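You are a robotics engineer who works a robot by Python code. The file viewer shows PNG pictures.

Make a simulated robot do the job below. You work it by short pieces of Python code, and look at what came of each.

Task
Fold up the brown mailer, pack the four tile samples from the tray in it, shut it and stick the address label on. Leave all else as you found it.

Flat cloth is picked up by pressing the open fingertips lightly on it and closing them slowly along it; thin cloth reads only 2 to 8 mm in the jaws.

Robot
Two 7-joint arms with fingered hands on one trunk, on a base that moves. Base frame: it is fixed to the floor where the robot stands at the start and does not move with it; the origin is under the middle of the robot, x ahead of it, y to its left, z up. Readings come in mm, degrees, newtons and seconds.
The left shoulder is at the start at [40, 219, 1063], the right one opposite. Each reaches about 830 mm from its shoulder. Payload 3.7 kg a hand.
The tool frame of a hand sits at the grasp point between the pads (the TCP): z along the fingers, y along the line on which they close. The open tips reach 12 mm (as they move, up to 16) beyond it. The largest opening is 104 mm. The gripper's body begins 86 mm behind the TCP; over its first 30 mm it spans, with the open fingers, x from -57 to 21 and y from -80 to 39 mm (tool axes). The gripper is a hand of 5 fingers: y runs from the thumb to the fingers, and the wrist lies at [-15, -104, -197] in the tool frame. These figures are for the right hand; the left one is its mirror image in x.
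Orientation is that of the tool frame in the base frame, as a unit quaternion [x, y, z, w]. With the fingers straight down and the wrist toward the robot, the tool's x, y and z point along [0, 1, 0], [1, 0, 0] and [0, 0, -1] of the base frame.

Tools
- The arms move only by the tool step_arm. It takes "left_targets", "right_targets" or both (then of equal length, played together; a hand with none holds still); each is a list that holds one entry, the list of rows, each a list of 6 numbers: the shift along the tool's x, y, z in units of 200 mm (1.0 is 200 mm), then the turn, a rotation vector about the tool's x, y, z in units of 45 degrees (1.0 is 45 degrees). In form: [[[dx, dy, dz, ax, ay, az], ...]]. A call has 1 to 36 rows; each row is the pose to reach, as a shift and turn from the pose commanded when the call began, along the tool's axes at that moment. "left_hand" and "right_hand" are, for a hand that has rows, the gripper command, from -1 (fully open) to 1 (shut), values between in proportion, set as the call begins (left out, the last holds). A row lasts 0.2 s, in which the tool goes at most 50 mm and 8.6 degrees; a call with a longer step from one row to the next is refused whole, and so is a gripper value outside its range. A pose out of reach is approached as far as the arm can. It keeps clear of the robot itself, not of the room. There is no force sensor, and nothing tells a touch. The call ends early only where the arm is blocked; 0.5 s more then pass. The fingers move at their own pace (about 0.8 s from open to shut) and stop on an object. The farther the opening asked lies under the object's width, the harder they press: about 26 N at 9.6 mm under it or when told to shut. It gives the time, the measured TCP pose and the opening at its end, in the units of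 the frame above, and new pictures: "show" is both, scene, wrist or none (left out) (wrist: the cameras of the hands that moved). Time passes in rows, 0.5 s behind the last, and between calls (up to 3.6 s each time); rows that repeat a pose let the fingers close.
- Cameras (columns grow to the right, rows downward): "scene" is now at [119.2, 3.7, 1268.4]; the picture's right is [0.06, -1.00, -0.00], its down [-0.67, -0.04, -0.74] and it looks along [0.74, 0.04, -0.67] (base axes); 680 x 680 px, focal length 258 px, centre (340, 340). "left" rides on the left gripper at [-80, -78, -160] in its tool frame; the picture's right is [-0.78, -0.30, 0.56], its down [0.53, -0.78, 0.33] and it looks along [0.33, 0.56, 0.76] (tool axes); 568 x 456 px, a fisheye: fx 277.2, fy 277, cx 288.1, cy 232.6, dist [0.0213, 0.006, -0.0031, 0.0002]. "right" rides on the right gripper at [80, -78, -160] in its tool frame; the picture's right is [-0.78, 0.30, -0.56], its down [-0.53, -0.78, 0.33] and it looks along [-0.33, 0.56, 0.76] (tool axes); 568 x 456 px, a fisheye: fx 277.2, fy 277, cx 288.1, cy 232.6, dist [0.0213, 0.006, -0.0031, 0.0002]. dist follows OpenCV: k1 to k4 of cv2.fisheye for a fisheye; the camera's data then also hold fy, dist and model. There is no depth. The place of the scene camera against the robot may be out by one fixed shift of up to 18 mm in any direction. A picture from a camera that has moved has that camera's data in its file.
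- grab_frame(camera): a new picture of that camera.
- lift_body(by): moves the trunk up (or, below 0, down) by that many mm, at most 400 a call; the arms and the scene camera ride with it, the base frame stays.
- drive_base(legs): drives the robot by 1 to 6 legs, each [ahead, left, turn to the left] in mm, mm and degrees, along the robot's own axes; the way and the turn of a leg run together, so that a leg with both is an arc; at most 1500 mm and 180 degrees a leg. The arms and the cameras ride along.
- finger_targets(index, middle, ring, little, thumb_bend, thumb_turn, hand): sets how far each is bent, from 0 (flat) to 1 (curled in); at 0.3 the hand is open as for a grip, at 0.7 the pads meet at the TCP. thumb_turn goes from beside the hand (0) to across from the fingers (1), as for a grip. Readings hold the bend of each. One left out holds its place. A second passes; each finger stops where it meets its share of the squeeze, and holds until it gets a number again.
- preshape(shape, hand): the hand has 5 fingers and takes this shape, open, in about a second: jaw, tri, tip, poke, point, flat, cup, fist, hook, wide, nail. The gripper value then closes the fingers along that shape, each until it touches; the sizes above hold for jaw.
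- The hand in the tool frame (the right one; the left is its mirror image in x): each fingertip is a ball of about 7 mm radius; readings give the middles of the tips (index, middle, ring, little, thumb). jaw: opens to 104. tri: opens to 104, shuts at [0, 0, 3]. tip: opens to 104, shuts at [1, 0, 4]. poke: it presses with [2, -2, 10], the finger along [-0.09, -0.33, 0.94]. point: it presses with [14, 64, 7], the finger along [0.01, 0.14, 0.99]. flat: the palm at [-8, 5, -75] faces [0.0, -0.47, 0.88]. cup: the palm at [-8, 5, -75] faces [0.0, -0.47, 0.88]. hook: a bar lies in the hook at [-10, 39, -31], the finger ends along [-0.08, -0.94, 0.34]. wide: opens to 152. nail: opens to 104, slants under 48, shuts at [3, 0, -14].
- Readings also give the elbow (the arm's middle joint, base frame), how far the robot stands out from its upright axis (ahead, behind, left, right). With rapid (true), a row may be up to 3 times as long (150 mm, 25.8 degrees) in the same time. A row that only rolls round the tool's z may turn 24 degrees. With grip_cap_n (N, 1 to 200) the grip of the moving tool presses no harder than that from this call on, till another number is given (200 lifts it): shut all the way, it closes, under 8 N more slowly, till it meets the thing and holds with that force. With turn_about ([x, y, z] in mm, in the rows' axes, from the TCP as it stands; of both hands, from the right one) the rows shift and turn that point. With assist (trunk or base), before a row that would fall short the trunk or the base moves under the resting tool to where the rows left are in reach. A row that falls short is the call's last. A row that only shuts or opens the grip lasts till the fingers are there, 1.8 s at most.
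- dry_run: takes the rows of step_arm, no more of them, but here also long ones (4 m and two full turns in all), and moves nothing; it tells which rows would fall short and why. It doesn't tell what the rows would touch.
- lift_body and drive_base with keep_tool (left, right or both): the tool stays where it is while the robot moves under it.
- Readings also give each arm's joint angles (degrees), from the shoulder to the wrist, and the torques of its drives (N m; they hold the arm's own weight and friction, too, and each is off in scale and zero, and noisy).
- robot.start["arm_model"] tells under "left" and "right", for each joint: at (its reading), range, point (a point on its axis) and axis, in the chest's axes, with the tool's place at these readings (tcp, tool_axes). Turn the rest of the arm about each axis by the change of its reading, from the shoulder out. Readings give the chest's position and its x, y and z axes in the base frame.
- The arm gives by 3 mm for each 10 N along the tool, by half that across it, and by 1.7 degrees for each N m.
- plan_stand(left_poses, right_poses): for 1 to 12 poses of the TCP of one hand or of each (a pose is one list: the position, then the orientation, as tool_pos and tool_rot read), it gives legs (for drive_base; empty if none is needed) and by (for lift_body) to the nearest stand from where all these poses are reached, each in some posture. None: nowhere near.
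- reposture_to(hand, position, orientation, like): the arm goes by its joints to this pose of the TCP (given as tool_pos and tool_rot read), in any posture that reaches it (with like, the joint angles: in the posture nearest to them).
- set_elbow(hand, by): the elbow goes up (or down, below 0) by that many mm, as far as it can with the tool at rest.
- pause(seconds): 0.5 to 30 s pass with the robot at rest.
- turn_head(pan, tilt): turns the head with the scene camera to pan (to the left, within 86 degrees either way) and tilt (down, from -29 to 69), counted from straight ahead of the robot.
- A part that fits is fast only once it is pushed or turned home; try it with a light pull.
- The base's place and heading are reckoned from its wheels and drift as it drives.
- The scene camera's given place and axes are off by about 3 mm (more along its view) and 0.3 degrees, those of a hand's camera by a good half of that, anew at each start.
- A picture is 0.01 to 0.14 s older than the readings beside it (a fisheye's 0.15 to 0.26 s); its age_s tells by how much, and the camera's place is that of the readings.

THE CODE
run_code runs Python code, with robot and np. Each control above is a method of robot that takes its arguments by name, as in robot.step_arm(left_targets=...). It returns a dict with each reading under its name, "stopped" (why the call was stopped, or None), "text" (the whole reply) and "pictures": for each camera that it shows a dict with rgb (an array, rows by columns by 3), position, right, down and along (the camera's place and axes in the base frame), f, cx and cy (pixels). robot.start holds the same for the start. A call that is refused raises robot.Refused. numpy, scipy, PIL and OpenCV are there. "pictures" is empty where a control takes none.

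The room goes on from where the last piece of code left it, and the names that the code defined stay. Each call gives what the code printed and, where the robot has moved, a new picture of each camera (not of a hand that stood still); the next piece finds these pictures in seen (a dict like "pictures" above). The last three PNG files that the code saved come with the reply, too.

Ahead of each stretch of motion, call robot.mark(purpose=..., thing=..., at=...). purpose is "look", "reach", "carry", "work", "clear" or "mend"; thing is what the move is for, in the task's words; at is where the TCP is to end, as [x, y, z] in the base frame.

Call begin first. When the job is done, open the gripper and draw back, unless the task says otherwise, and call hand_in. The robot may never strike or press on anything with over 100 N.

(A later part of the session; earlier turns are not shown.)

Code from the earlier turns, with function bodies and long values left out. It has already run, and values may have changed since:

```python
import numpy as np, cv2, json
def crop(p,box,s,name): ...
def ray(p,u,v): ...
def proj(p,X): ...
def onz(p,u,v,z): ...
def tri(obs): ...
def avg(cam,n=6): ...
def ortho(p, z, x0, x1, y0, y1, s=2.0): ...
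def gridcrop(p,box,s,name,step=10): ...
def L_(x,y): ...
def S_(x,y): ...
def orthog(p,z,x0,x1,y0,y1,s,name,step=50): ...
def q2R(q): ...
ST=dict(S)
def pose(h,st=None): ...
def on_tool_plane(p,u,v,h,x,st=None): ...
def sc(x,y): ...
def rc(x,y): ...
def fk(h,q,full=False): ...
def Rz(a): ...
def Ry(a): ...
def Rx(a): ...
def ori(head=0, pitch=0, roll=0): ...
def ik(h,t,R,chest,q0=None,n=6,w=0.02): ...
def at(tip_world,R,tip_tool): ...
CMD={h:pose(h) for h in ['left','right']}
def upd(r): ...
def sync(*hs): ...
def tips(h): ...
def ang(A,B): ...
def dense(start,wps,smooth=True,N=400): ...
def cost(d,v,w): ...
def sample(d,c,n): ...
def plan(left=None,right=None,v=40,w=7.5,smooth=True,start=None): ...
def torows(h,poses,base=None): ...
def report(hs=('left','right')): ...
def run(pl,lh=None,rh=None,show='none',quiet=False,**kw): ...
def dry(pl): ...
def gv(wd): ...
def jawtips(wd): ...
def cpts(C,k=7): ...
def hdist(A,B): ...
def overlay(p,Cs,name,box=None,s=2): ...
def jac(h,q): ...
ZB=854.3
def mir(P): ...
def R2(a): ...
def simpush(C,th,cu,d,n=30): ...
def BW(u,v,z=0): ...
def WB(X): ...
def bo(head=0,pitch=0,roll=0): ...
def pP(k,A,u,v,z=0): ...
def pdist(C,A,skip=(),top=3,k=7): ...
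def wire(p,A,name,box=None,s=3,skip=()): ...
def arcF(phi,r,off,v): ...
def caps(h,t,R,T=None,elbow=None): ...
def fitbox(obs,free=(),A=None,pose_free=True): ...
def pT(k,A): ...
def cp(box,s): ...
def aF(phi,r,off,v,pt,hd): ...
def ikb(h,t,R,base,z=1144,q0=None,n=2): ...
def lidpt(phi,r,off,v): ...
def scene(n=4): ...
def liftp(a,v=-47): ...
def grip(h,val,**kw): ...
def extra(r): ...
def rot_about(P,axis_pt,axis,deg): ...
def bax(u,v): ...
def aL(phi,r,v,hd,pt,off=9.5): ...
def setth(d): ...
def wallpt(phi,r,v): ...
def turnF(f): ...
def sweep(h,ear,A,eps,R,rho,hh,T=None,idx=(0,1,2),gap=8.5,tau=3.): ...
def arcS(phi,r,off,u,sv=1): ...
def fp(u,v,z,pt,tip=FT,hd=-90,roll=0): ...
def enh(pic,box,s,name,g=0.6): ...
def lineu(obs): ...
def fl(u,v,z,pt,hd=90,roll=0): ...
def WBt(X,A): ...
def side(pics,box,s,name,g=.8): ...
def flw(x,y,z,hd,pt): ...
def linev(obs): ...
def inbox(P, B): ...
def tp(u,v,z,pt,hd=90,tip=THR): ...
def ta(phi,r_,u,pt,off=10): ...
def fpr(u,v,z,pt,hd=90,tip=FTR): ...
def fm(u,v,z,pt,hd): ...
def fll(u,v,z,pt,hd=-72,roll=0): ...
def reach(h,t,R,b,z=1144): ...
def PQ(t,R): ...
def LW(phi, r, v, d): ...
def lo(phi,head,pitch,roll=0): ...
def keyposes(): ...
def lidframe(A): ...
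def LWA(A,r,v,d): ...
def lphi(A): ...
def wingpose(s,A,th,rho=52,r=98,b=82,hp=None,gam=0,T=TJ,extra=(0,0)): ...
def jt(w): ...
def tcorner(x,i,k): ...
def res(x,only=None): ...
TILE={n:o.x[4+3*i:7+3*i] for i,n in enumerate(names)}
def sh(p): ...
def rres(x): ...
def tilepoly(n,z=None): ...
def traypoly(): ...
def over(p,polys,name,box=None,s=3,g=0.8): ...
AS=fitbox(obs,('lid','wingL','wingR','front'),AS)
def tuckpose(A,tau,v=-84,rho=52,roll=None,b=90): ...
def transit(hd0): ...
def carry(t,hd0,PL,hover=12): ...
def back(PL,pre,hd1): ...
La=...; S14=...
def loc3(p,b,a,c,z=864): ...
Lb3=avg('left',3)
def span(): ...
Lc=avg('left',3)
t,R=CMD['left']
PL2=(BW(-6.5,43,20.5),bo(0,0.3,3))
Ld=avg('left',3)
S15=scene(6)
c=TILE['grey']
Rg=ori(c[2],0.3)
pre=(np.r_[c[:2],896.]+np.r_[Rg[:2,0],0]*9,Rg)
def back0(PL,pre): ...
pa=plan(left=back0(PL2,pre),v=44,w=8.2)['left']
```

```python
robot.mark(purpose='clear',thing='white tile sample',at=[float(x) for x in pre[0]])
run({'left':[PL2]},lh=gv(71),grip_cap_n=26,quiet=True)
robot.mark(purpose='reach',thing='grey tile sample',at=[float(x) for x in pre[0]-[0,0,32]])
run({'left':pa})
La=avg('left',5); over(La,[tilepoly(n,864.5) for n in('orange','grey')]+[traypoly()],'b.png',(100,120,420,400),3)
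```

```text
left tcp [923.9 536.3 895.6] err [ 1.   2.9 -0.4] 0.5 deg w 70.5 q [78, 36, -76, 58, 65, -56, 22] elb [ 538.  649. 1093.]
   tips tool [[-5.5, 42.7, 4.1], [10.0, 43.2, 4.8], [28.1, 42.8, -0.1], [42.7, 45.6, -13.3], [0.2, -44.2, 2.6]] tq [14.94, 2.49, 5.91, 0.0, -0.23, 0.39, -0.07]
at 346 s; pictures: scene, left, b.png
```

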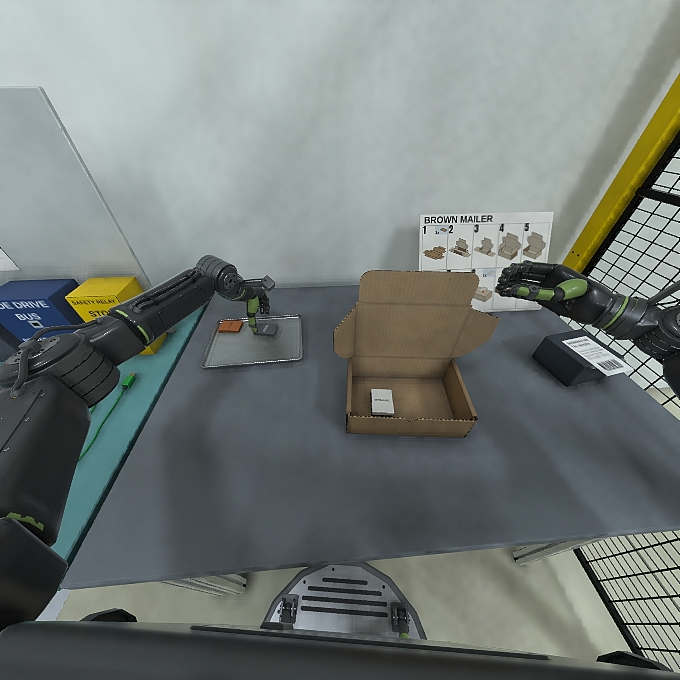

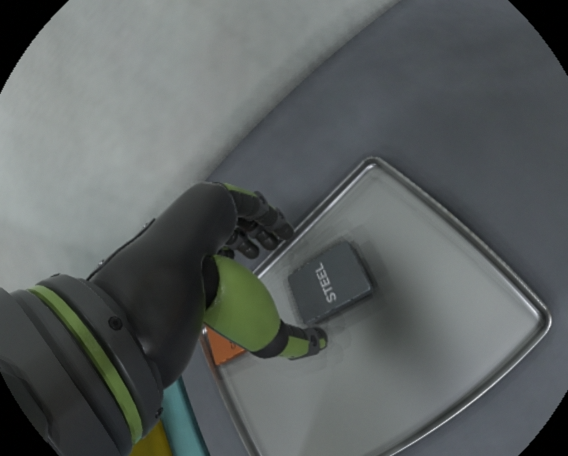

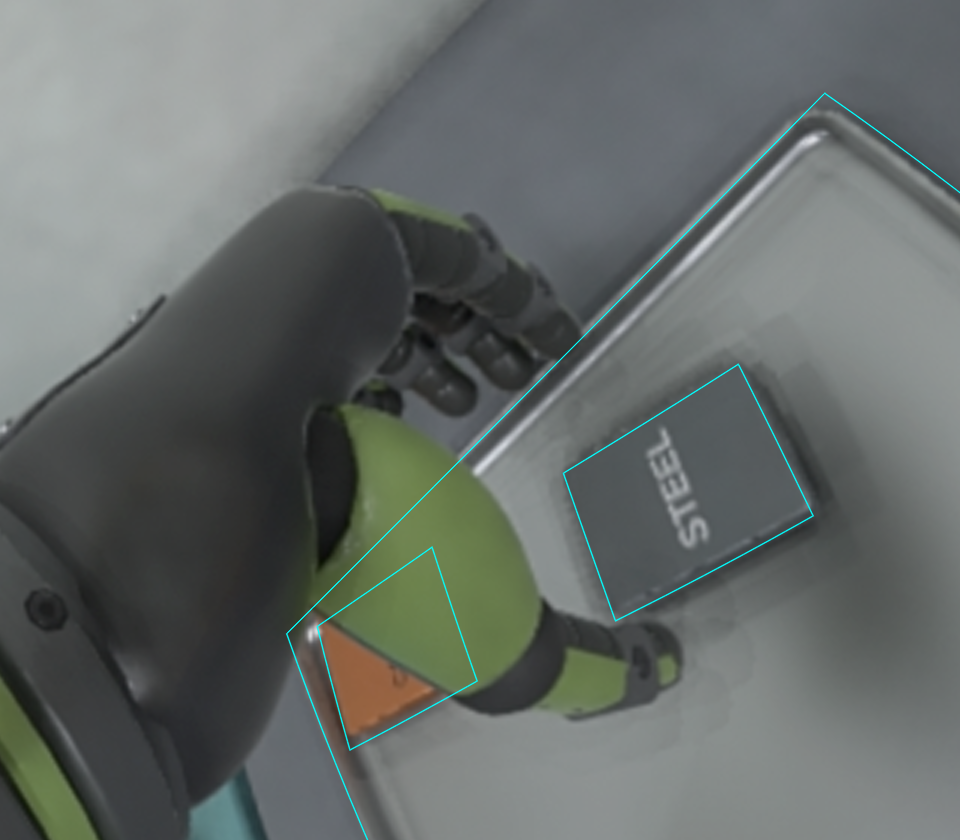

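```python
g=(np.r_[c[:2],862.5]+np.r_[Rg[:2,0],0]*8.5,Rg)
robot.mark(purpose='reach',thing='grey tile sample',at=[float(x) for x in g[0]])
run({'left':[(g[0]+[0,0,h],Rg) for h in(24,13,5,1.5,0)]},lh=gv(57)); print(tips('left').round(1))
Lb=avg('left',3)
if pose('left')[0][2]<867.5:
    grip('left',1,grip_cap_n=26); print(span())
    if span()>60: grip('left',1,grip_cap_n=26); print(span())
report(['left']); print(tips('left').round(1))
Lb3=avg('left',3); side([Lb,Lb3],(220,200,380,360),4,'a.png')
```

```text
left tcp [923.3 533.5 864.9] err [0.4 0.6 2.4] 0.3 deg w 55.5 q [76, 35, -78, 57, 65, -52, 23] elb [ 536.  648. 1084.]
   tips tool [[-6.5, 34.8, 4.0], [11.3, 35.5, 4.5], [27.3, 36.4, 0.1], [43.2, 37.8, -12.0], [-0.1, -36.4, 2.9]] tq [12.52, 1.39, 4.89, -0.66, 0.11, -0.25, -0.17]
[[957.6 524.8 861.1]
 [959.5 542.6 860.5]
 [961.3 558.5 864.8]
 [963.7 574.3 876.9]
 [887.  535.7 861.8]]
left width 46.4 [[-6.3, 28.3, 3.8], [11.8, 28.6, 4.2], [27.1, 28.2, 0.4], [43.7, 29.2, -11.7], [0.1, -32.9, 2.2]] None
61.4
left width 40.3 [[-6.2, 26.5, 4.4], [11.5, 26.3, 2.4], [27.6, 21.0, 0.5], [42.7, 22.7, -12.4], [-0.4, -29.7, 3.0]] None
56.1
left tcp [922.1 533.1 865.5] err [-0.8  0.2  3. ] 0.2 deg w 40.3 q [76, 35, -78, 57, 65, -52, 23] elb [ 535.  646. 1081.]
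   tips tool [[-6.2, 26.5, 4.4], [11.5, 26.3, 2.4], [27.6, 21.0, 0.5], [42.7, 22.7, -12.4], [-0.4, -29.7, 3.0]] tq [12.75, 1.75, 4.91, -0.77, -0.27, 0.23, -0.09]
[[948.2 525.2 861.2]
 [949.1 542.9 863.1]
 [944.8 559.3 865. ]
 [947.4 574.3 877.8]
 [892.4 534.6 862.4]]
at 349 s; pictures: scene, left, _t.png, a.png
```

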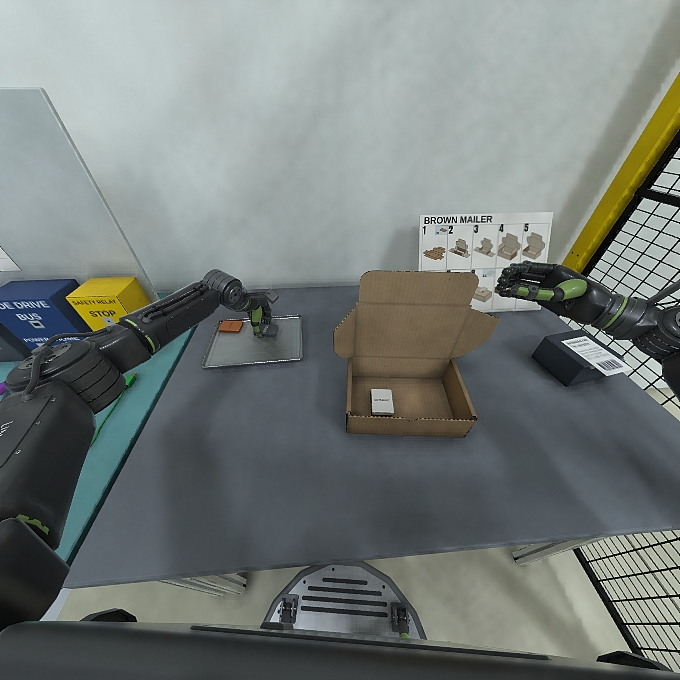

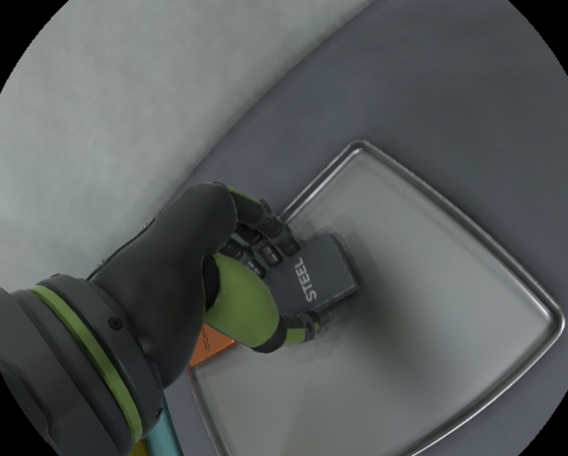

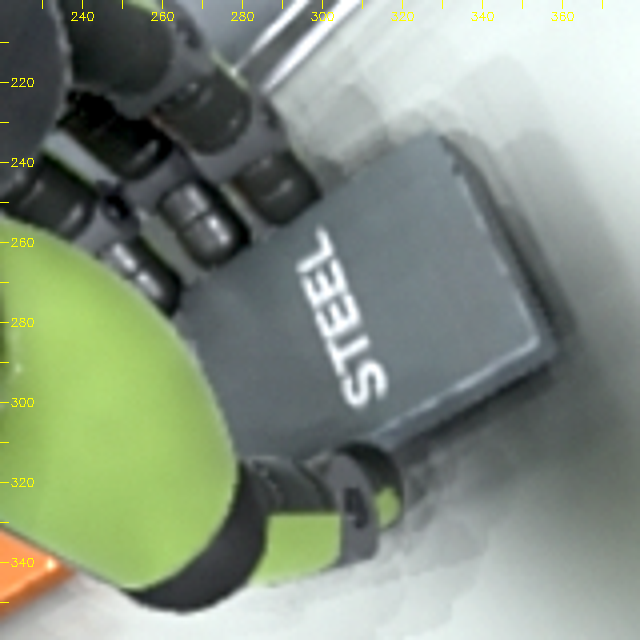

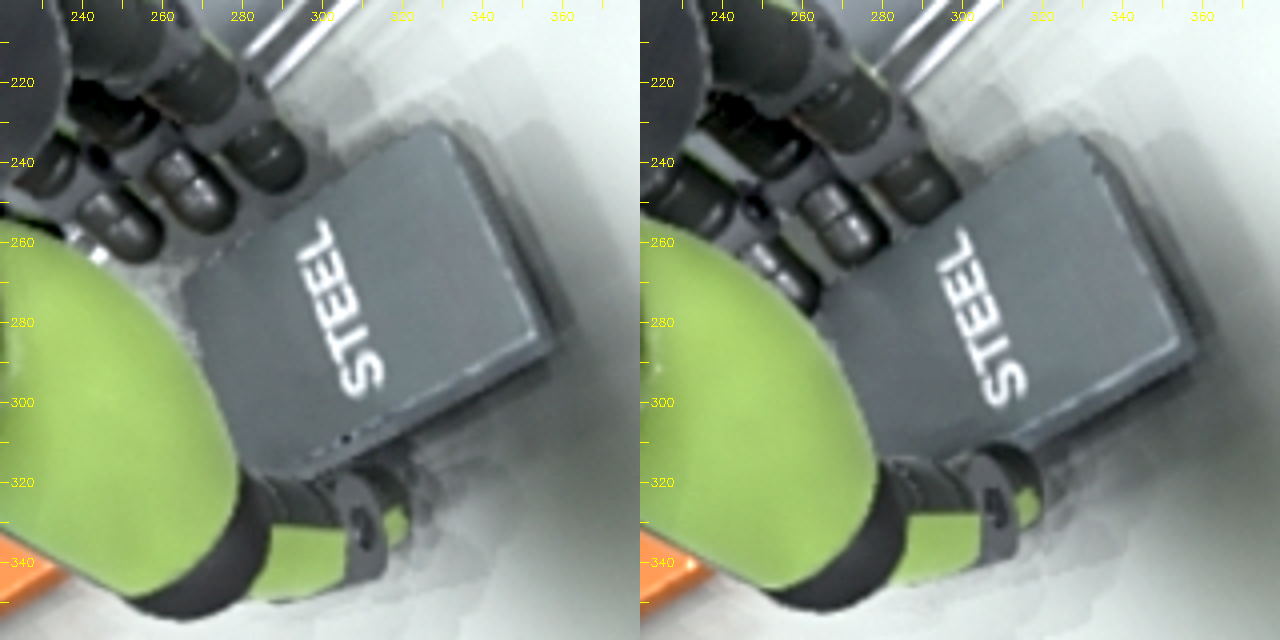

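```python
PL3=(BW(-5,-39,12),bo(0,0.3))
t,R=CMD['left']
robot.mark(purpose='carry',thing='grey tile sample',at=[float(x) for x in PL3[0]])
run({'left':[(np.r_[t[:2],z],R) for z in(862.5,867,875,882)]},lh=1,grip_cap_n=6); print(span())
Lc=avg('left',3); side([Lb3,Lc],(220,200,380,360),4,'a.png')
def carry0(t,PL,hover=12):
    a=BW(-62,215,0); v0=WB(PL[0])[1]
    return [(np.r_[0.93*t[:2]+0.07*a[:2],t[2]+20],ori(-6,0)),(BW(-5,290,98),ori(-20,-2)),(BW(-55,205,110),ori(-20,-4)),(BW(-54,110,112),bo(-10,-4)),(BW(-22,v0*0.6+16,96),bo(-2,-1)),(PL[0]+[-2,2,46],PL[1]),(PL[0]+[0,0,hover],PL[1])]
t,R=CMD['left']; pa=plan(left=carry0(t,PL3),v=38,w=7.8)['left']+[(PL3[0]+[0,0,5],PL3[1]),PL3]
CRr=caps('right',*pose('right'))
print(len(pa),[(pdist(caps('left',*a,jt(44)),AS,skip=('base',),top=1)[0][0],hdist(caps('left',*a,jt(44)),CRr)[0]) for a in pa]); d=dry({'left':pa})
```

```text
left tcp [922.  534.9 881.7] err [-0.9  2.  -0.3] 0.3 deg w 38.1 q [77, 35, -77, 58, 65, -54, 23] elb [ 538.  650. 1090.]
   tips tool [[-6.2, 26.5, 4.4], [11.2, 27.4, 4.5], [28.7, 20.2, 0.4], [42.9, 21.3, -12.0], [0.6, -30.9, 2.8]] tq [16.91, 1.7, 7.11, -0.38, -0.1, 0.49, -0.12]
57.8
22 [(149.5, 419.5), (132.1, 409.7), (116.5, 404.2), (109.1, 401.3), (109.4, 400.3), (118.0, 401.1), (131.7, 400.9), (111.3, 395.9), (85.7, 381.4), (60.8, 361.3), (37.6, 334.8), (22.3, 298.9), (15.0, 260.3), (21.9, 226.1), (26.5, 193.5), (25.7, 162.5), (28.4, 134.6), (31.2, 119.0), (29.1, 123.5), (27.7, 130.4), (27.4, 134.0), (27.1, 136.6)]
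22 rows; every row is in reach
left fingertips at the last pose, as now bent (base frame): [[707.0, 113.0, 864.0], [708.0, 130.0, 864.0], [701.0, 147.0, 868.0], [703.0, 162.0, 880.0], [650.0, 120.0, 865.0]]
at 350 s; pictures: scene, left, _t.png, a.png
```

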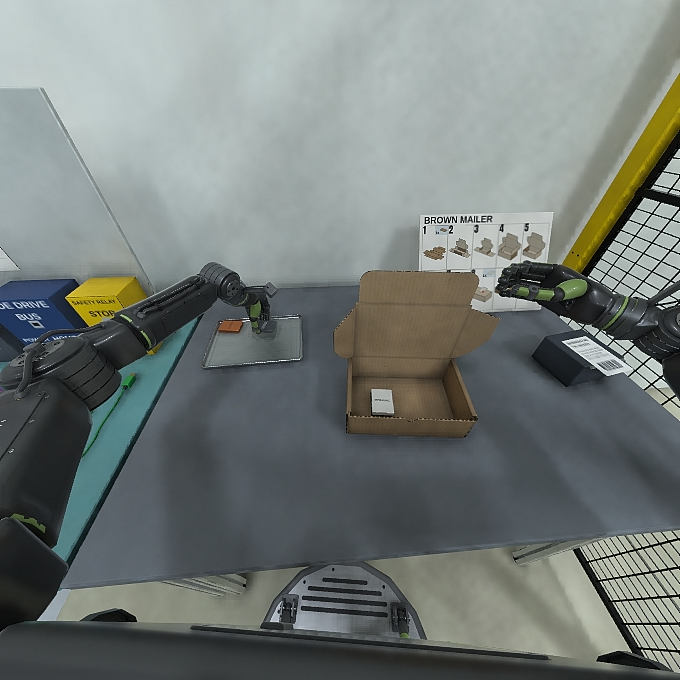

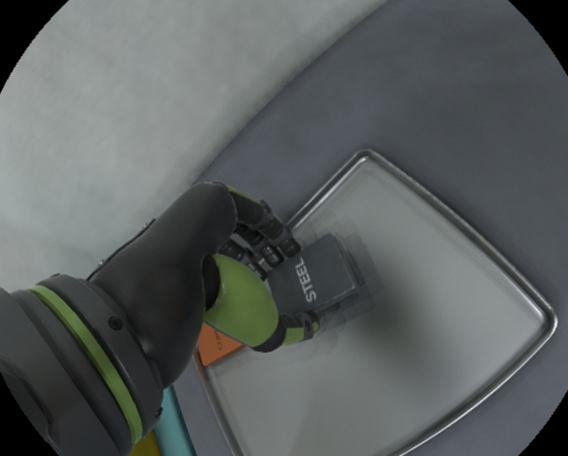

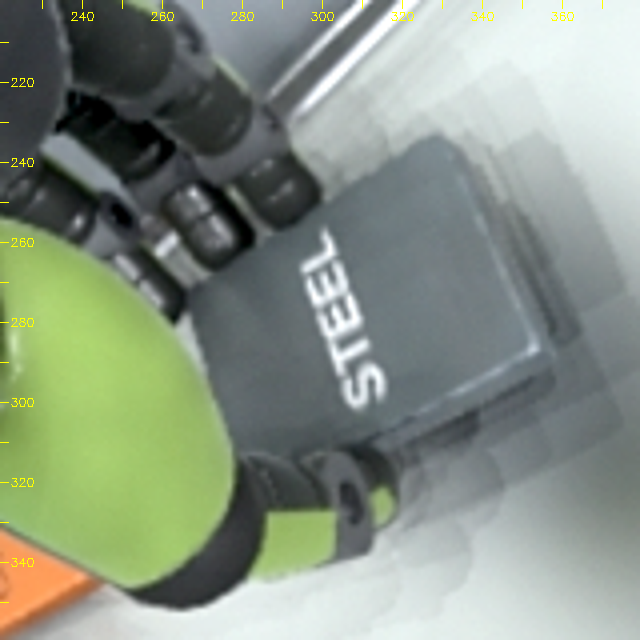

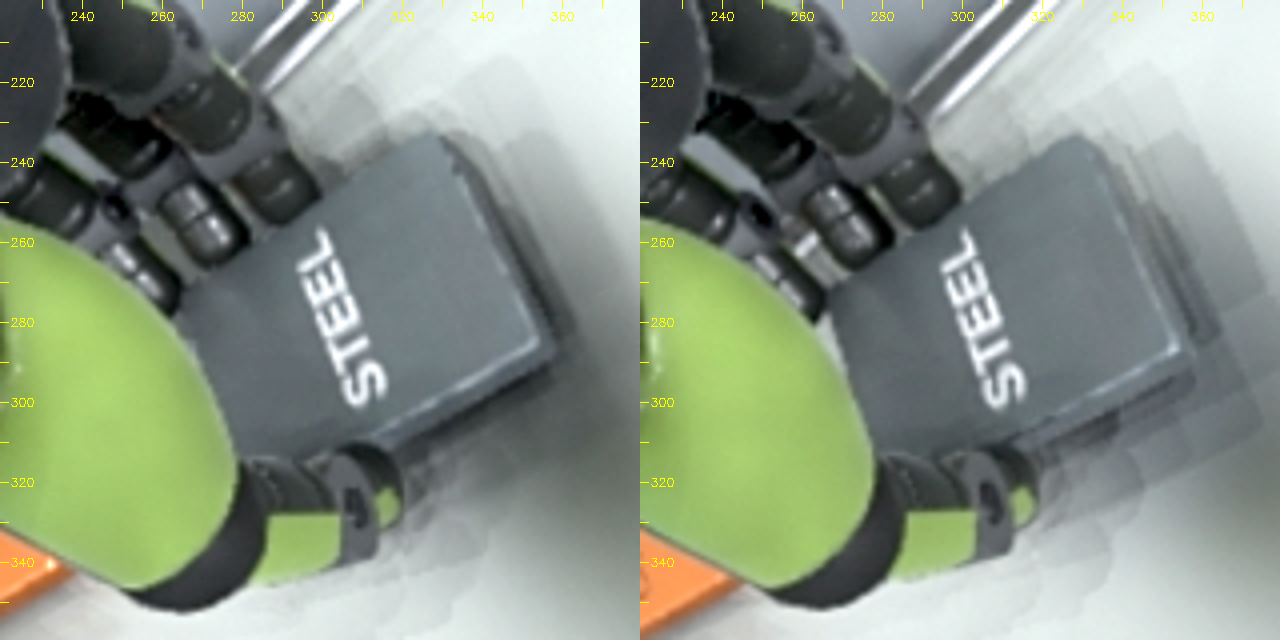

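```python
robot.mark(purpose='carry',thing='grey tile sample',at=[float(x) for x in PL3[0]])
run({'left':pa}); print(span(),WB(tips('left')).round(1))
c=TILE['orange']; Ro=ori(c[2],0.3); preO=(np.array([c[0]+10-35.5,c[1]-2.5,896.]),Ro)
def back0(PL,pre):
    a=BW(-62,215,0); t=pre[0]; v0=WB(PL[0])[1]
    return [(PL[0]+[-2,2,46],PL[1]),(BW(-24,v0*0.6+16,98),bo(-2,-1)),(BW(-56,110,112),bo(-10,-4)),(BW(-56,205,110),ori(-20,-4)),(BW(10,310,98),ori(-18,-2)),pre]
pb=plan(left=back0(PL3,preO),v=45,w=8.2)['left']
print(len(pb),[pdist(caps('left',*a,jt(57)),AS,skip=('base',),top=1)[0][0] for a in pb]); print([round(a[0][2]) for a in pb])
```

```text
left tcp [680.6 118.4 866.7] err [-0.3  0.6  0.4] 0.3 deg w 0.0 q [79, -6, -94, 88, 42, -90, 97] elb [ 579.  426. 1087.]
   tips tool [[-5.8, 3.8, 4.9], [11.0, 3.8, 3.1], [29.0, 3.6, -0.5], [42.7, 5.3, -11.9], [1.2, -4.0, 2.9]] tq [11.92, -0.02, 6.83, -0.4, -0.68, -0.5, -0.1]
7.8 [[ -1.5 -44.2   7.5]
 [ -1.6 -27.4   9.3]
 [ -1.8  -9.3  12.9]
 [ -0.2   4.4  24.2]
 [ -9.3 -37.2   9.5]]
18 [25.7, 27.6, 22.9, 23.5, 27.7, 17.8, 18.1, 34.8, 62.9, 94.4, 129.3, 146.5, 153.4, 165.5, 181.3, 200.2, 219.7, 231.2]
[886, 922, 952, 961, 965, 966, 966, 964, 962, 957, 952, 946, 939, 930, 921, 910, 901, 896]
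at 355 s; pictures: scene, left
```

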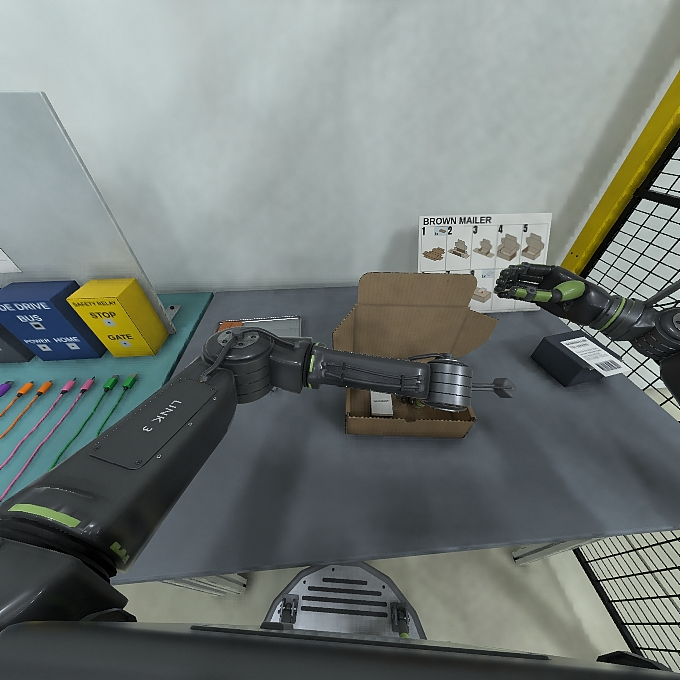

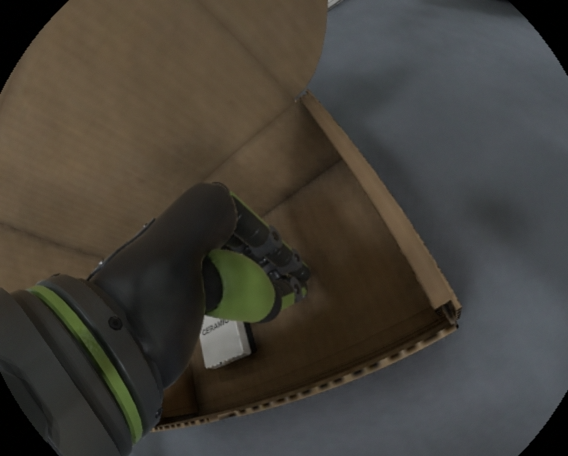

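```python
S16=scene(6); R16=avg('right',5)
enh(S16,(180,290,380,450),5,'a.png',g=0.8); enh(R16,(120,250,420,456),3.5,'b.png',g=0.8)
```

```text
at 358 s; pictures: a.png, b.png
```

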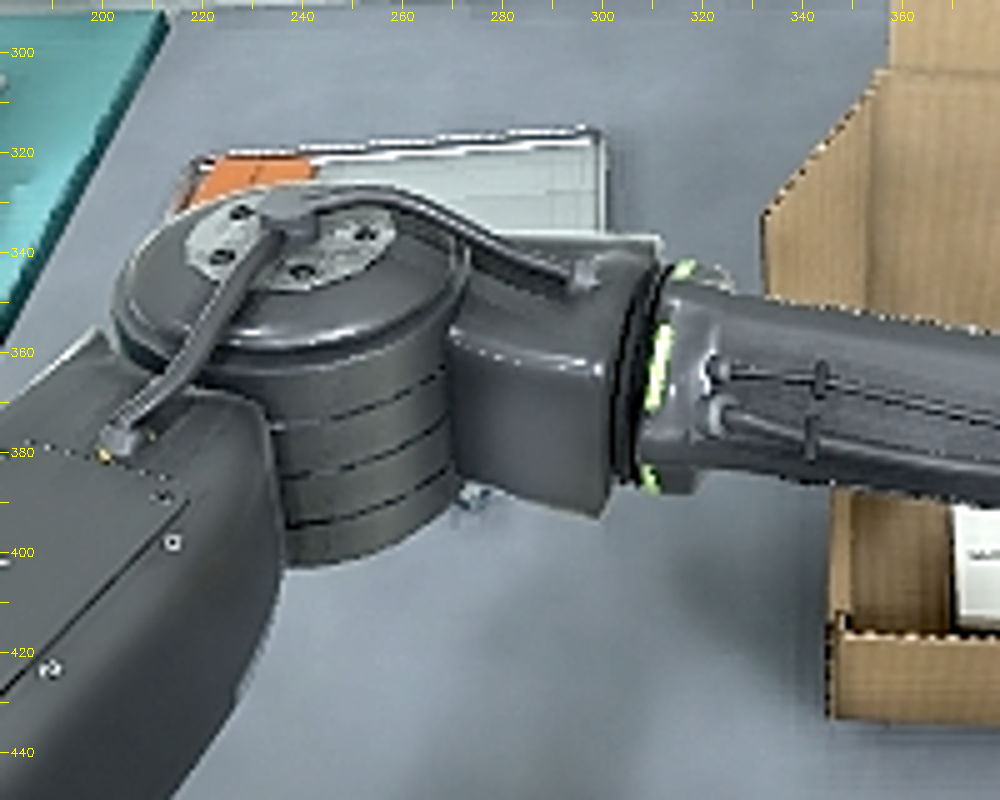

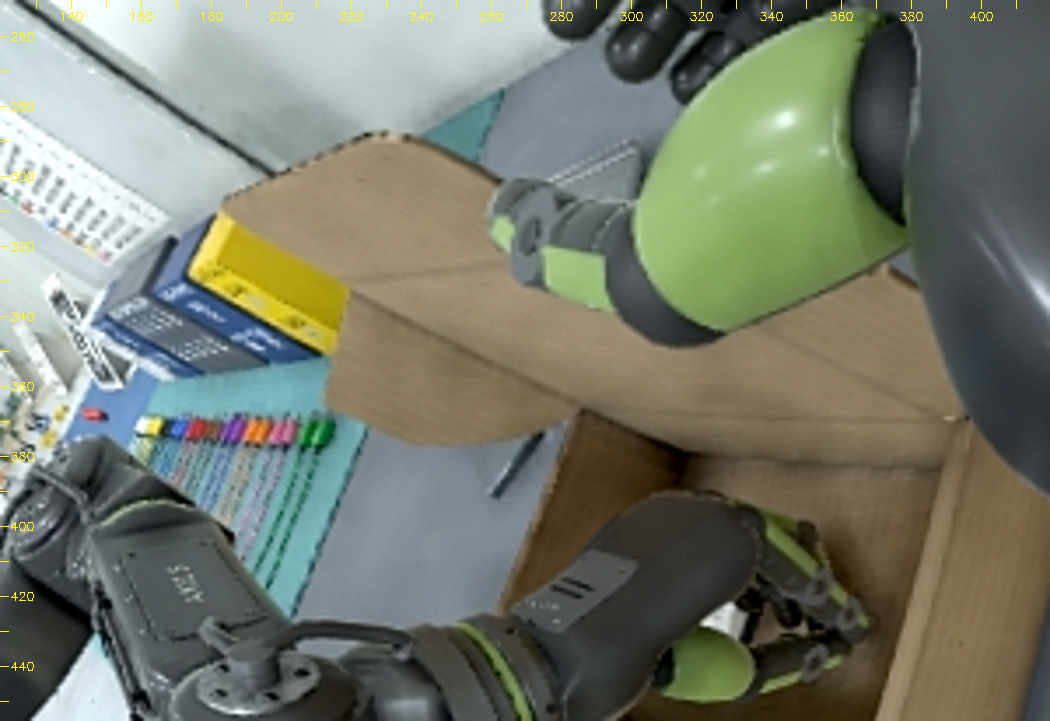

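```python
enh(R16,(235,360,295,405),14,'a.png',g=1); enh(S16,(260,375,300,400),20,'b.png',g=1)
for px in [(259,390.5),(272.5,373),(253.5,381)]: print(onz(R16,*px,860).round())
for px in [(271,391),(277,392),(279,387)]: print(onz(sh(S16),*px,861).round())
```

```text
[707. 451. 860.]
[758. 423. 860.]
[727. 497. 860.]
[702. 451. 861.]
[700. 436. 861.]
[714. 435. 861.]
at 358 s; pictures: a.png, b.png
```

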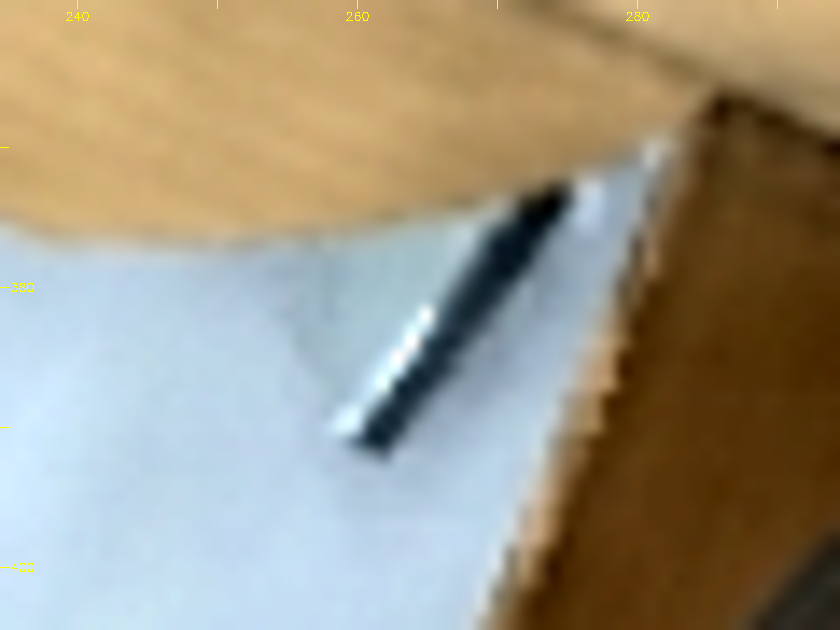

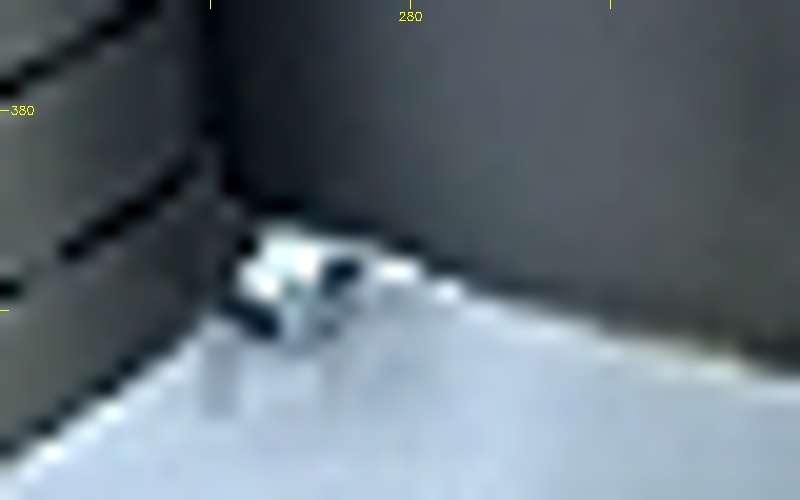

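```python
pre=(np.array([741,454,898.]),ori(-27,0.3))
PL=PL3; v0=WB(PL[0])[1]
wp=[(PL[0]+[-2,2,46],PL[1]),(BW(-20,v0*0.6+16,98),bo(-2,-1)),(BW(-40,110,110),bo(-12,-3)),(BW(-32,205,102),ori(-22,-3)),pre]
pb=plan(left=wp,v=45,w=8.2)['left']
print(len(pb),[pdist(caps('left',*a,jt(2)),AS,skip=('base',),top=1)[0][0] for a in pb]); d=dry({'left':pb})
if 'every row' in d['text']:
    robot.mark(purpose='mend',thing='grey tile sample',at=[741.,454.,861.])
    run({'left':pb}); r=upd(robot.preshape(shape='tri',hand='left')); report(['left'])
    La=avg('left',5); S17=scene(6); enh(La,(230,200,410,380),5,'a.png',g=0.8); enh(S17,(235,345,315,405),12,'b.png',g=0.8)
```

```text
12 [36.5, 43.9, 49.3, 43.7, 24.3, 10.8, 17.0, 34.0, 61.1, 87.6, 110.5, 111.6]
12 rows; every row is in reach
left fingertips at the last pose, as now bent (base frame): [[742.0, 448.0, 893.0], [749.0, 463.0, 895.0], [757.0, 478.0, 898.0], [765.0, 491.0, 910.0], [738.0, 458.0, 895.0]]
left tcp [740.7 454.7 899.8] err [-0.3  0.7  1.8] 0.5 deg w 0.0 q [77, 57, -83, 110, 64, -56, 32] elb [ 460.  737. 1106.]
   tips tool [[-5.8, 3.8, 4.9], [11.0, 3.8, 3.1], [29.0, 3.6, -0.5], [42.7, 5.3, -11.9], [1.2, -4.0, 2.9]] tq [10.04, 2.99, 7.68, -0.55, -0.34, 0.3, -0.12]
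left tcp [740.6 454.8 900.3] err [-0.4  0.8  2.3] 0.3 deg w 98.1 q [77, 57, -83, 110, 64, -56, 32] elb [ 460.  737. 1106.]
   tips tool [[-7.7, 53.6, 4.9], [7.1, 55.9, 4.3], [24.4, -8.8, -52.0], [35.5, -8.6, -57.8], [0.0, -55.9, 2.5]] tq [10.51, 2.34, 7.44, -0.74, -0.23, 0.26, -0.12]
at 365 s; pictures: scene, left, a.png, b.png
```

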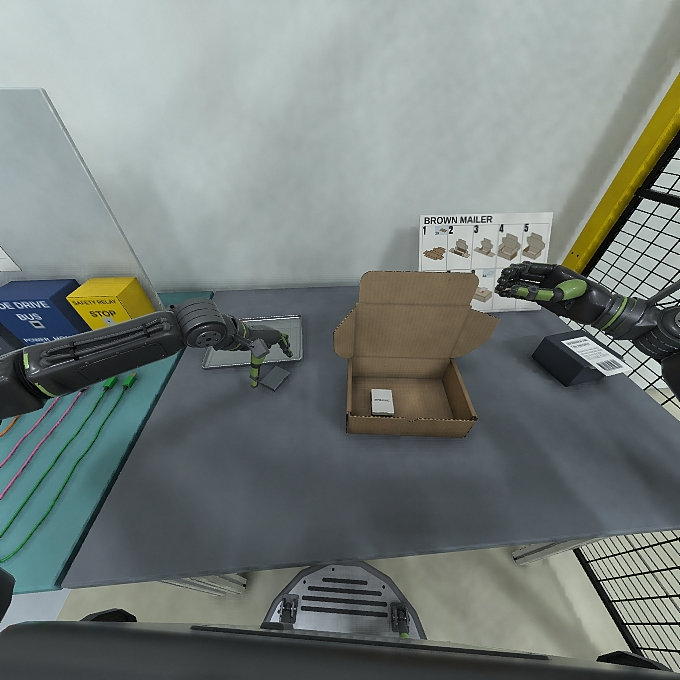

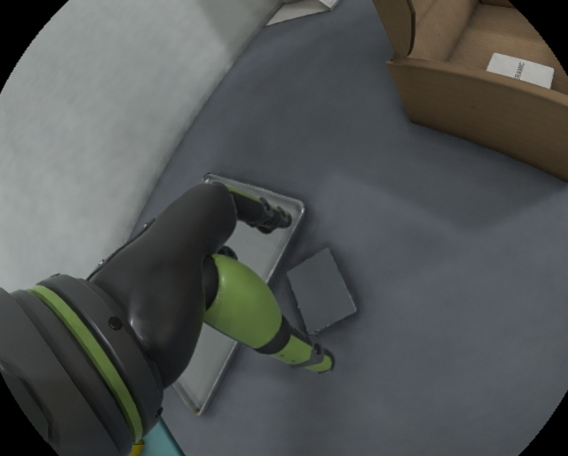

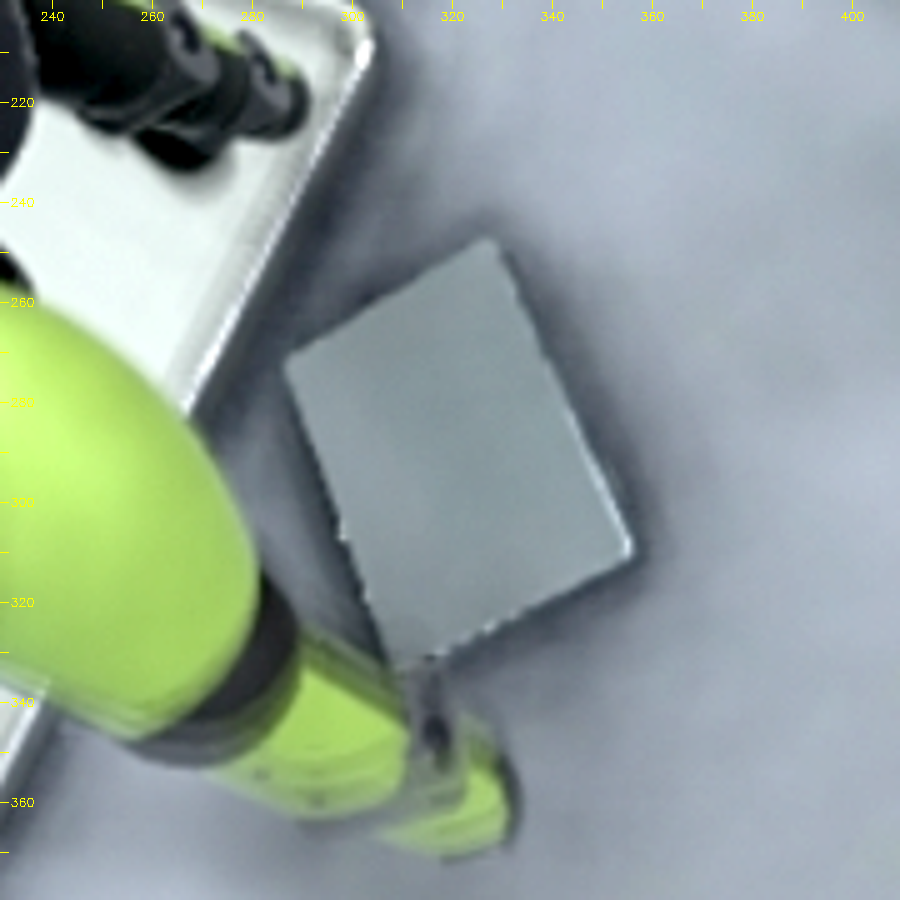

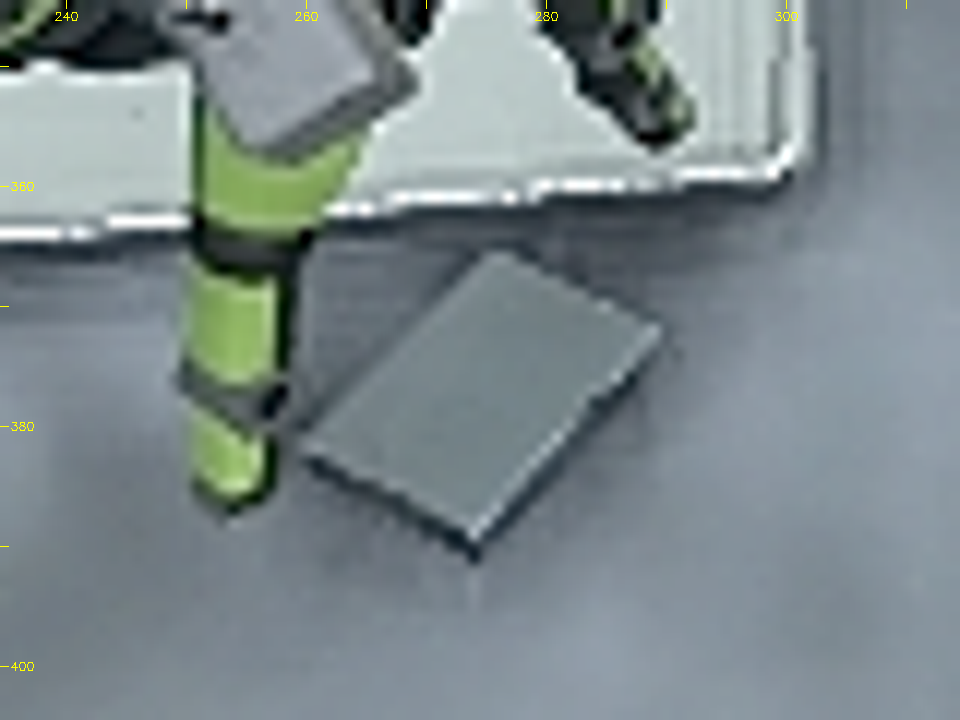

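```python
c=loc3(La,(327.5,247),(356,310),(286.5,272),z=861.7); TILE['grey']=c; print(c)
hd=c[2]+90 if c[2]<-60 else c[2]-90; print(hd)
Rg=ori(hd,0.3); g=(np.r_[c[:2],860.3],Rg)
rim=[onz(La,*px,863)[:2] for px in[(300,220),(270,274)]]; e=rim[1]-rim[0]; nrm=np.array([e[1],-e[0]])/np.linalg.norm(e)
for tp_ in([-7.7,43,4],[7.3,43,4]): print(abs(((g[0]+Rg@tp_)[:2]-rim[0])@nrm).round(1))
```

```text
sides 58.5 43.7 63.3 62.3
[740.7141589  453.44057841  62.82648511]
-27.17351489096636
19.6
11.3
at 365 s; pictures: none, as the robot has not moved
```

```python
g=(g[0]-np.r_[Rg[:2,1],0]*1.0,Rg)
robot.mark(purpose='mend',thing='grey tile sample',at=[float(x) for x in g[0]])
run({'left':[(g[0]+[0,0,h],Rg) for h in(32,22,12,5,1.5,0)]},lh=gv(70),grip_cap_n=26); print(tips('left').round(1))
Lb=avg('left',3)
if pose('left')[0][2]<865.3:
    grip('left',1,grip_cap_n=26); print(span())
    if span()>73: grip('left',1,grip_cap_n=26); print(span())
report(['left']); print(tips('left').round(1))
Lb3=avg('left',3); side([Lb,Lb3],(220,200,380,360),4,'a.png')
```

```text
left tcp [739.6 454.6 862.7] err [-0.2  0.7  2.4] 0.3 deg w 70.0 q [74, 56, -86, 109, 59, -52, 34] elb [ 459.  736. 1091.]
   tips tool [[-8.9, 41.8, 4.4], [8.6, 42.1, 3.8], [25.3, -7.1, -54.5], [37.4, -7.8, -62.0], [0.3, -43.3, 2.3]] tq [9.99, 2.69, 6.96, -0.59, -0.15, 0.09, -0.06]
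[[772.8 427.7 858.5]
 [781.  443.2 859. ]
 [744.6 480.6 917.1]
 [749.5 491.7 924.6]
 [701.2 474.5 860.3]]
left width 52.8 [[-9.6, 36.9, 3.8], [9.2, 37.2, 3.6], [25.3, -7.5, -59.9], [36.0, -7.7, -65.7], [0.2, -34.1, 2.9]] None
71.2
left tcp [739.3 454.7 862.6] err [-0.5  0.8  2.3] 0.5 deg w 52.8 q [74, 56, -86, 109, 59, -52, 34] elb [ 457.  735. 1091.]
   tips tool [[-9.6, 36.9, 3.8], [9.2, 37.2, 3.6], [25.3, -7.5, -59.9], [36.0, -7.7, -65.7], [0.2, -34.1, 2.9]] tq [9.88, 2.31, 6.81, -0.76, -0.13, 0.08, -0.15]
[[767.9 429.4 858.8]
 [776.6 446.1 858.9]
 [744.2 480.7 922.5]
 [748.8 490.4 928.2]
 [709.  470.3 859.7]]
at 368 s; pictures: scene, left, _t.png, a.png
```

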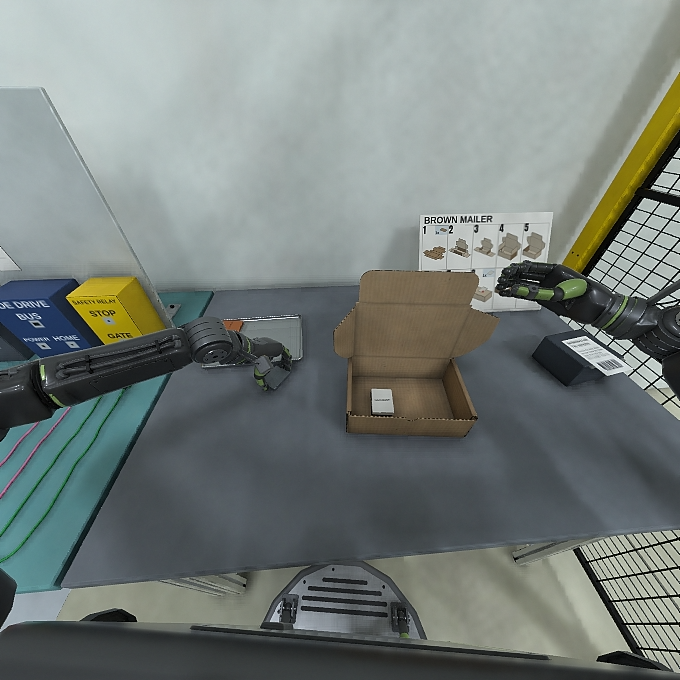

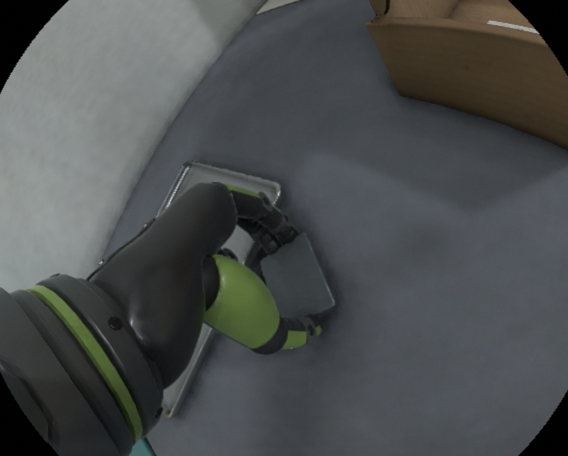

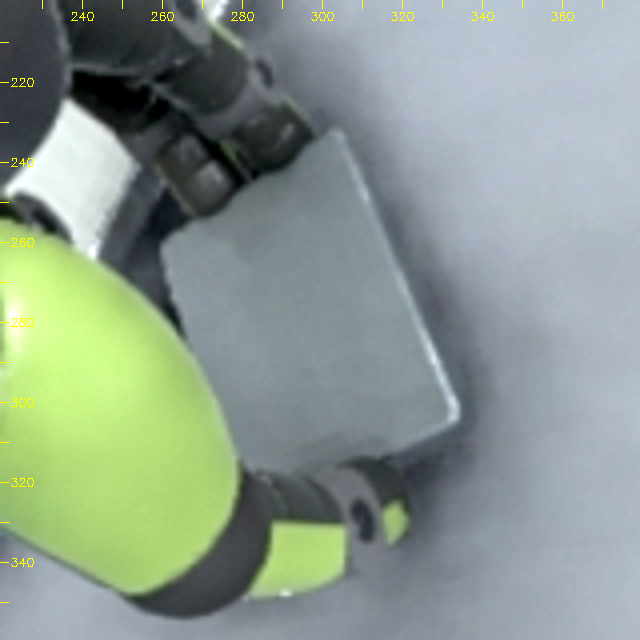

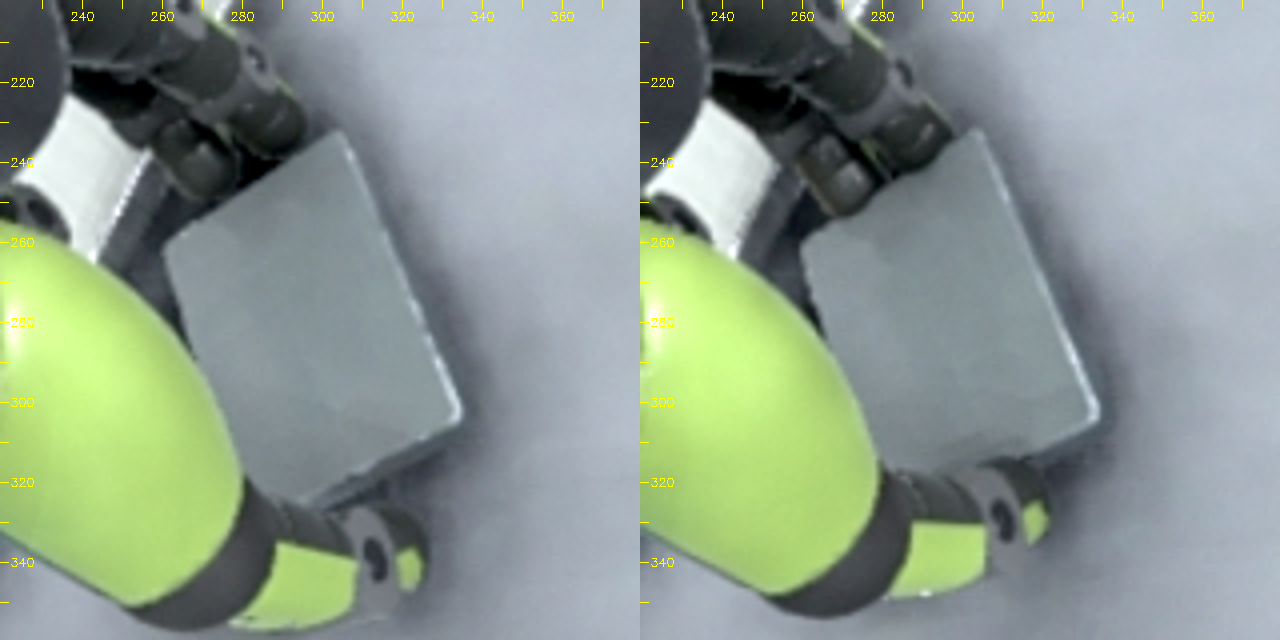

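```python
PL3=(BW(-6,-45,12),bo(0,0.3))
t,R=CMD['left']
robot.mark(purpose='carry',thing='grey tile sample',at=[float(x) for x in PL3[0]])
st=(np.r_[t[:2],874.],R); mid=(BW(-52,205,24),ori(-20,0))
pa=[(np.r_[t[:2],z],R) for z in(860.3,865,870)]+plan(left=[(np.r_[0.85*t[:2]+0.15*mid[0][:2],876],R),mid],v=26,start={'left':(np.r_[t[:2],870.],R)})['left']
print([pdist(caps('left',*a,jt(58)),AS,skip=('base',),top=1)[0][0] for a in pa]); d=dry({'left':pa})
if 'every row' in d['text']:
    run({'left':pa},lh=1,grip_cap_n=8); print(span())
    Lc=avg('left',3); side([Lb3,Lc],(220,200,380,360),4,'a.png')
```

```text
[111.3, 111.2, 111.0, 110.4, 101.4, 83.6, 69.8, 61.7, 58.1, 51.5]
10 rows; every row is in reach
left fingertips at the last pose, as now bent (base frame): [[665.0, 341.0, 875.0], [671.0, 358.0, 875.0], [635.0, 389.0, 939.0], [638.0, 399.0, 945.0], [601.0, 374.0, 876.0]]
left tcp [632.1 361.4 880. ] err [-1.4 -0.3  1.7] 0.4 deg w 56.7 q [71, 48, -85, 132, 41, -76, 68] elb [ 492.  705. 1074.]
   tips tool [[-9.6, 36.9, 3.8], [9.0, 35.8, 3.9], [25.7, -4.6, -66.4], [36.9, -5.1, -71.3], [-0.2, -34.9, 2.7]] tq [10.07, 2.52, 7.26, 0.47, -0.69, -0.04, -0.11]
71.2
at 371 s; pictures: scene, left, _t.png, a.png
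```

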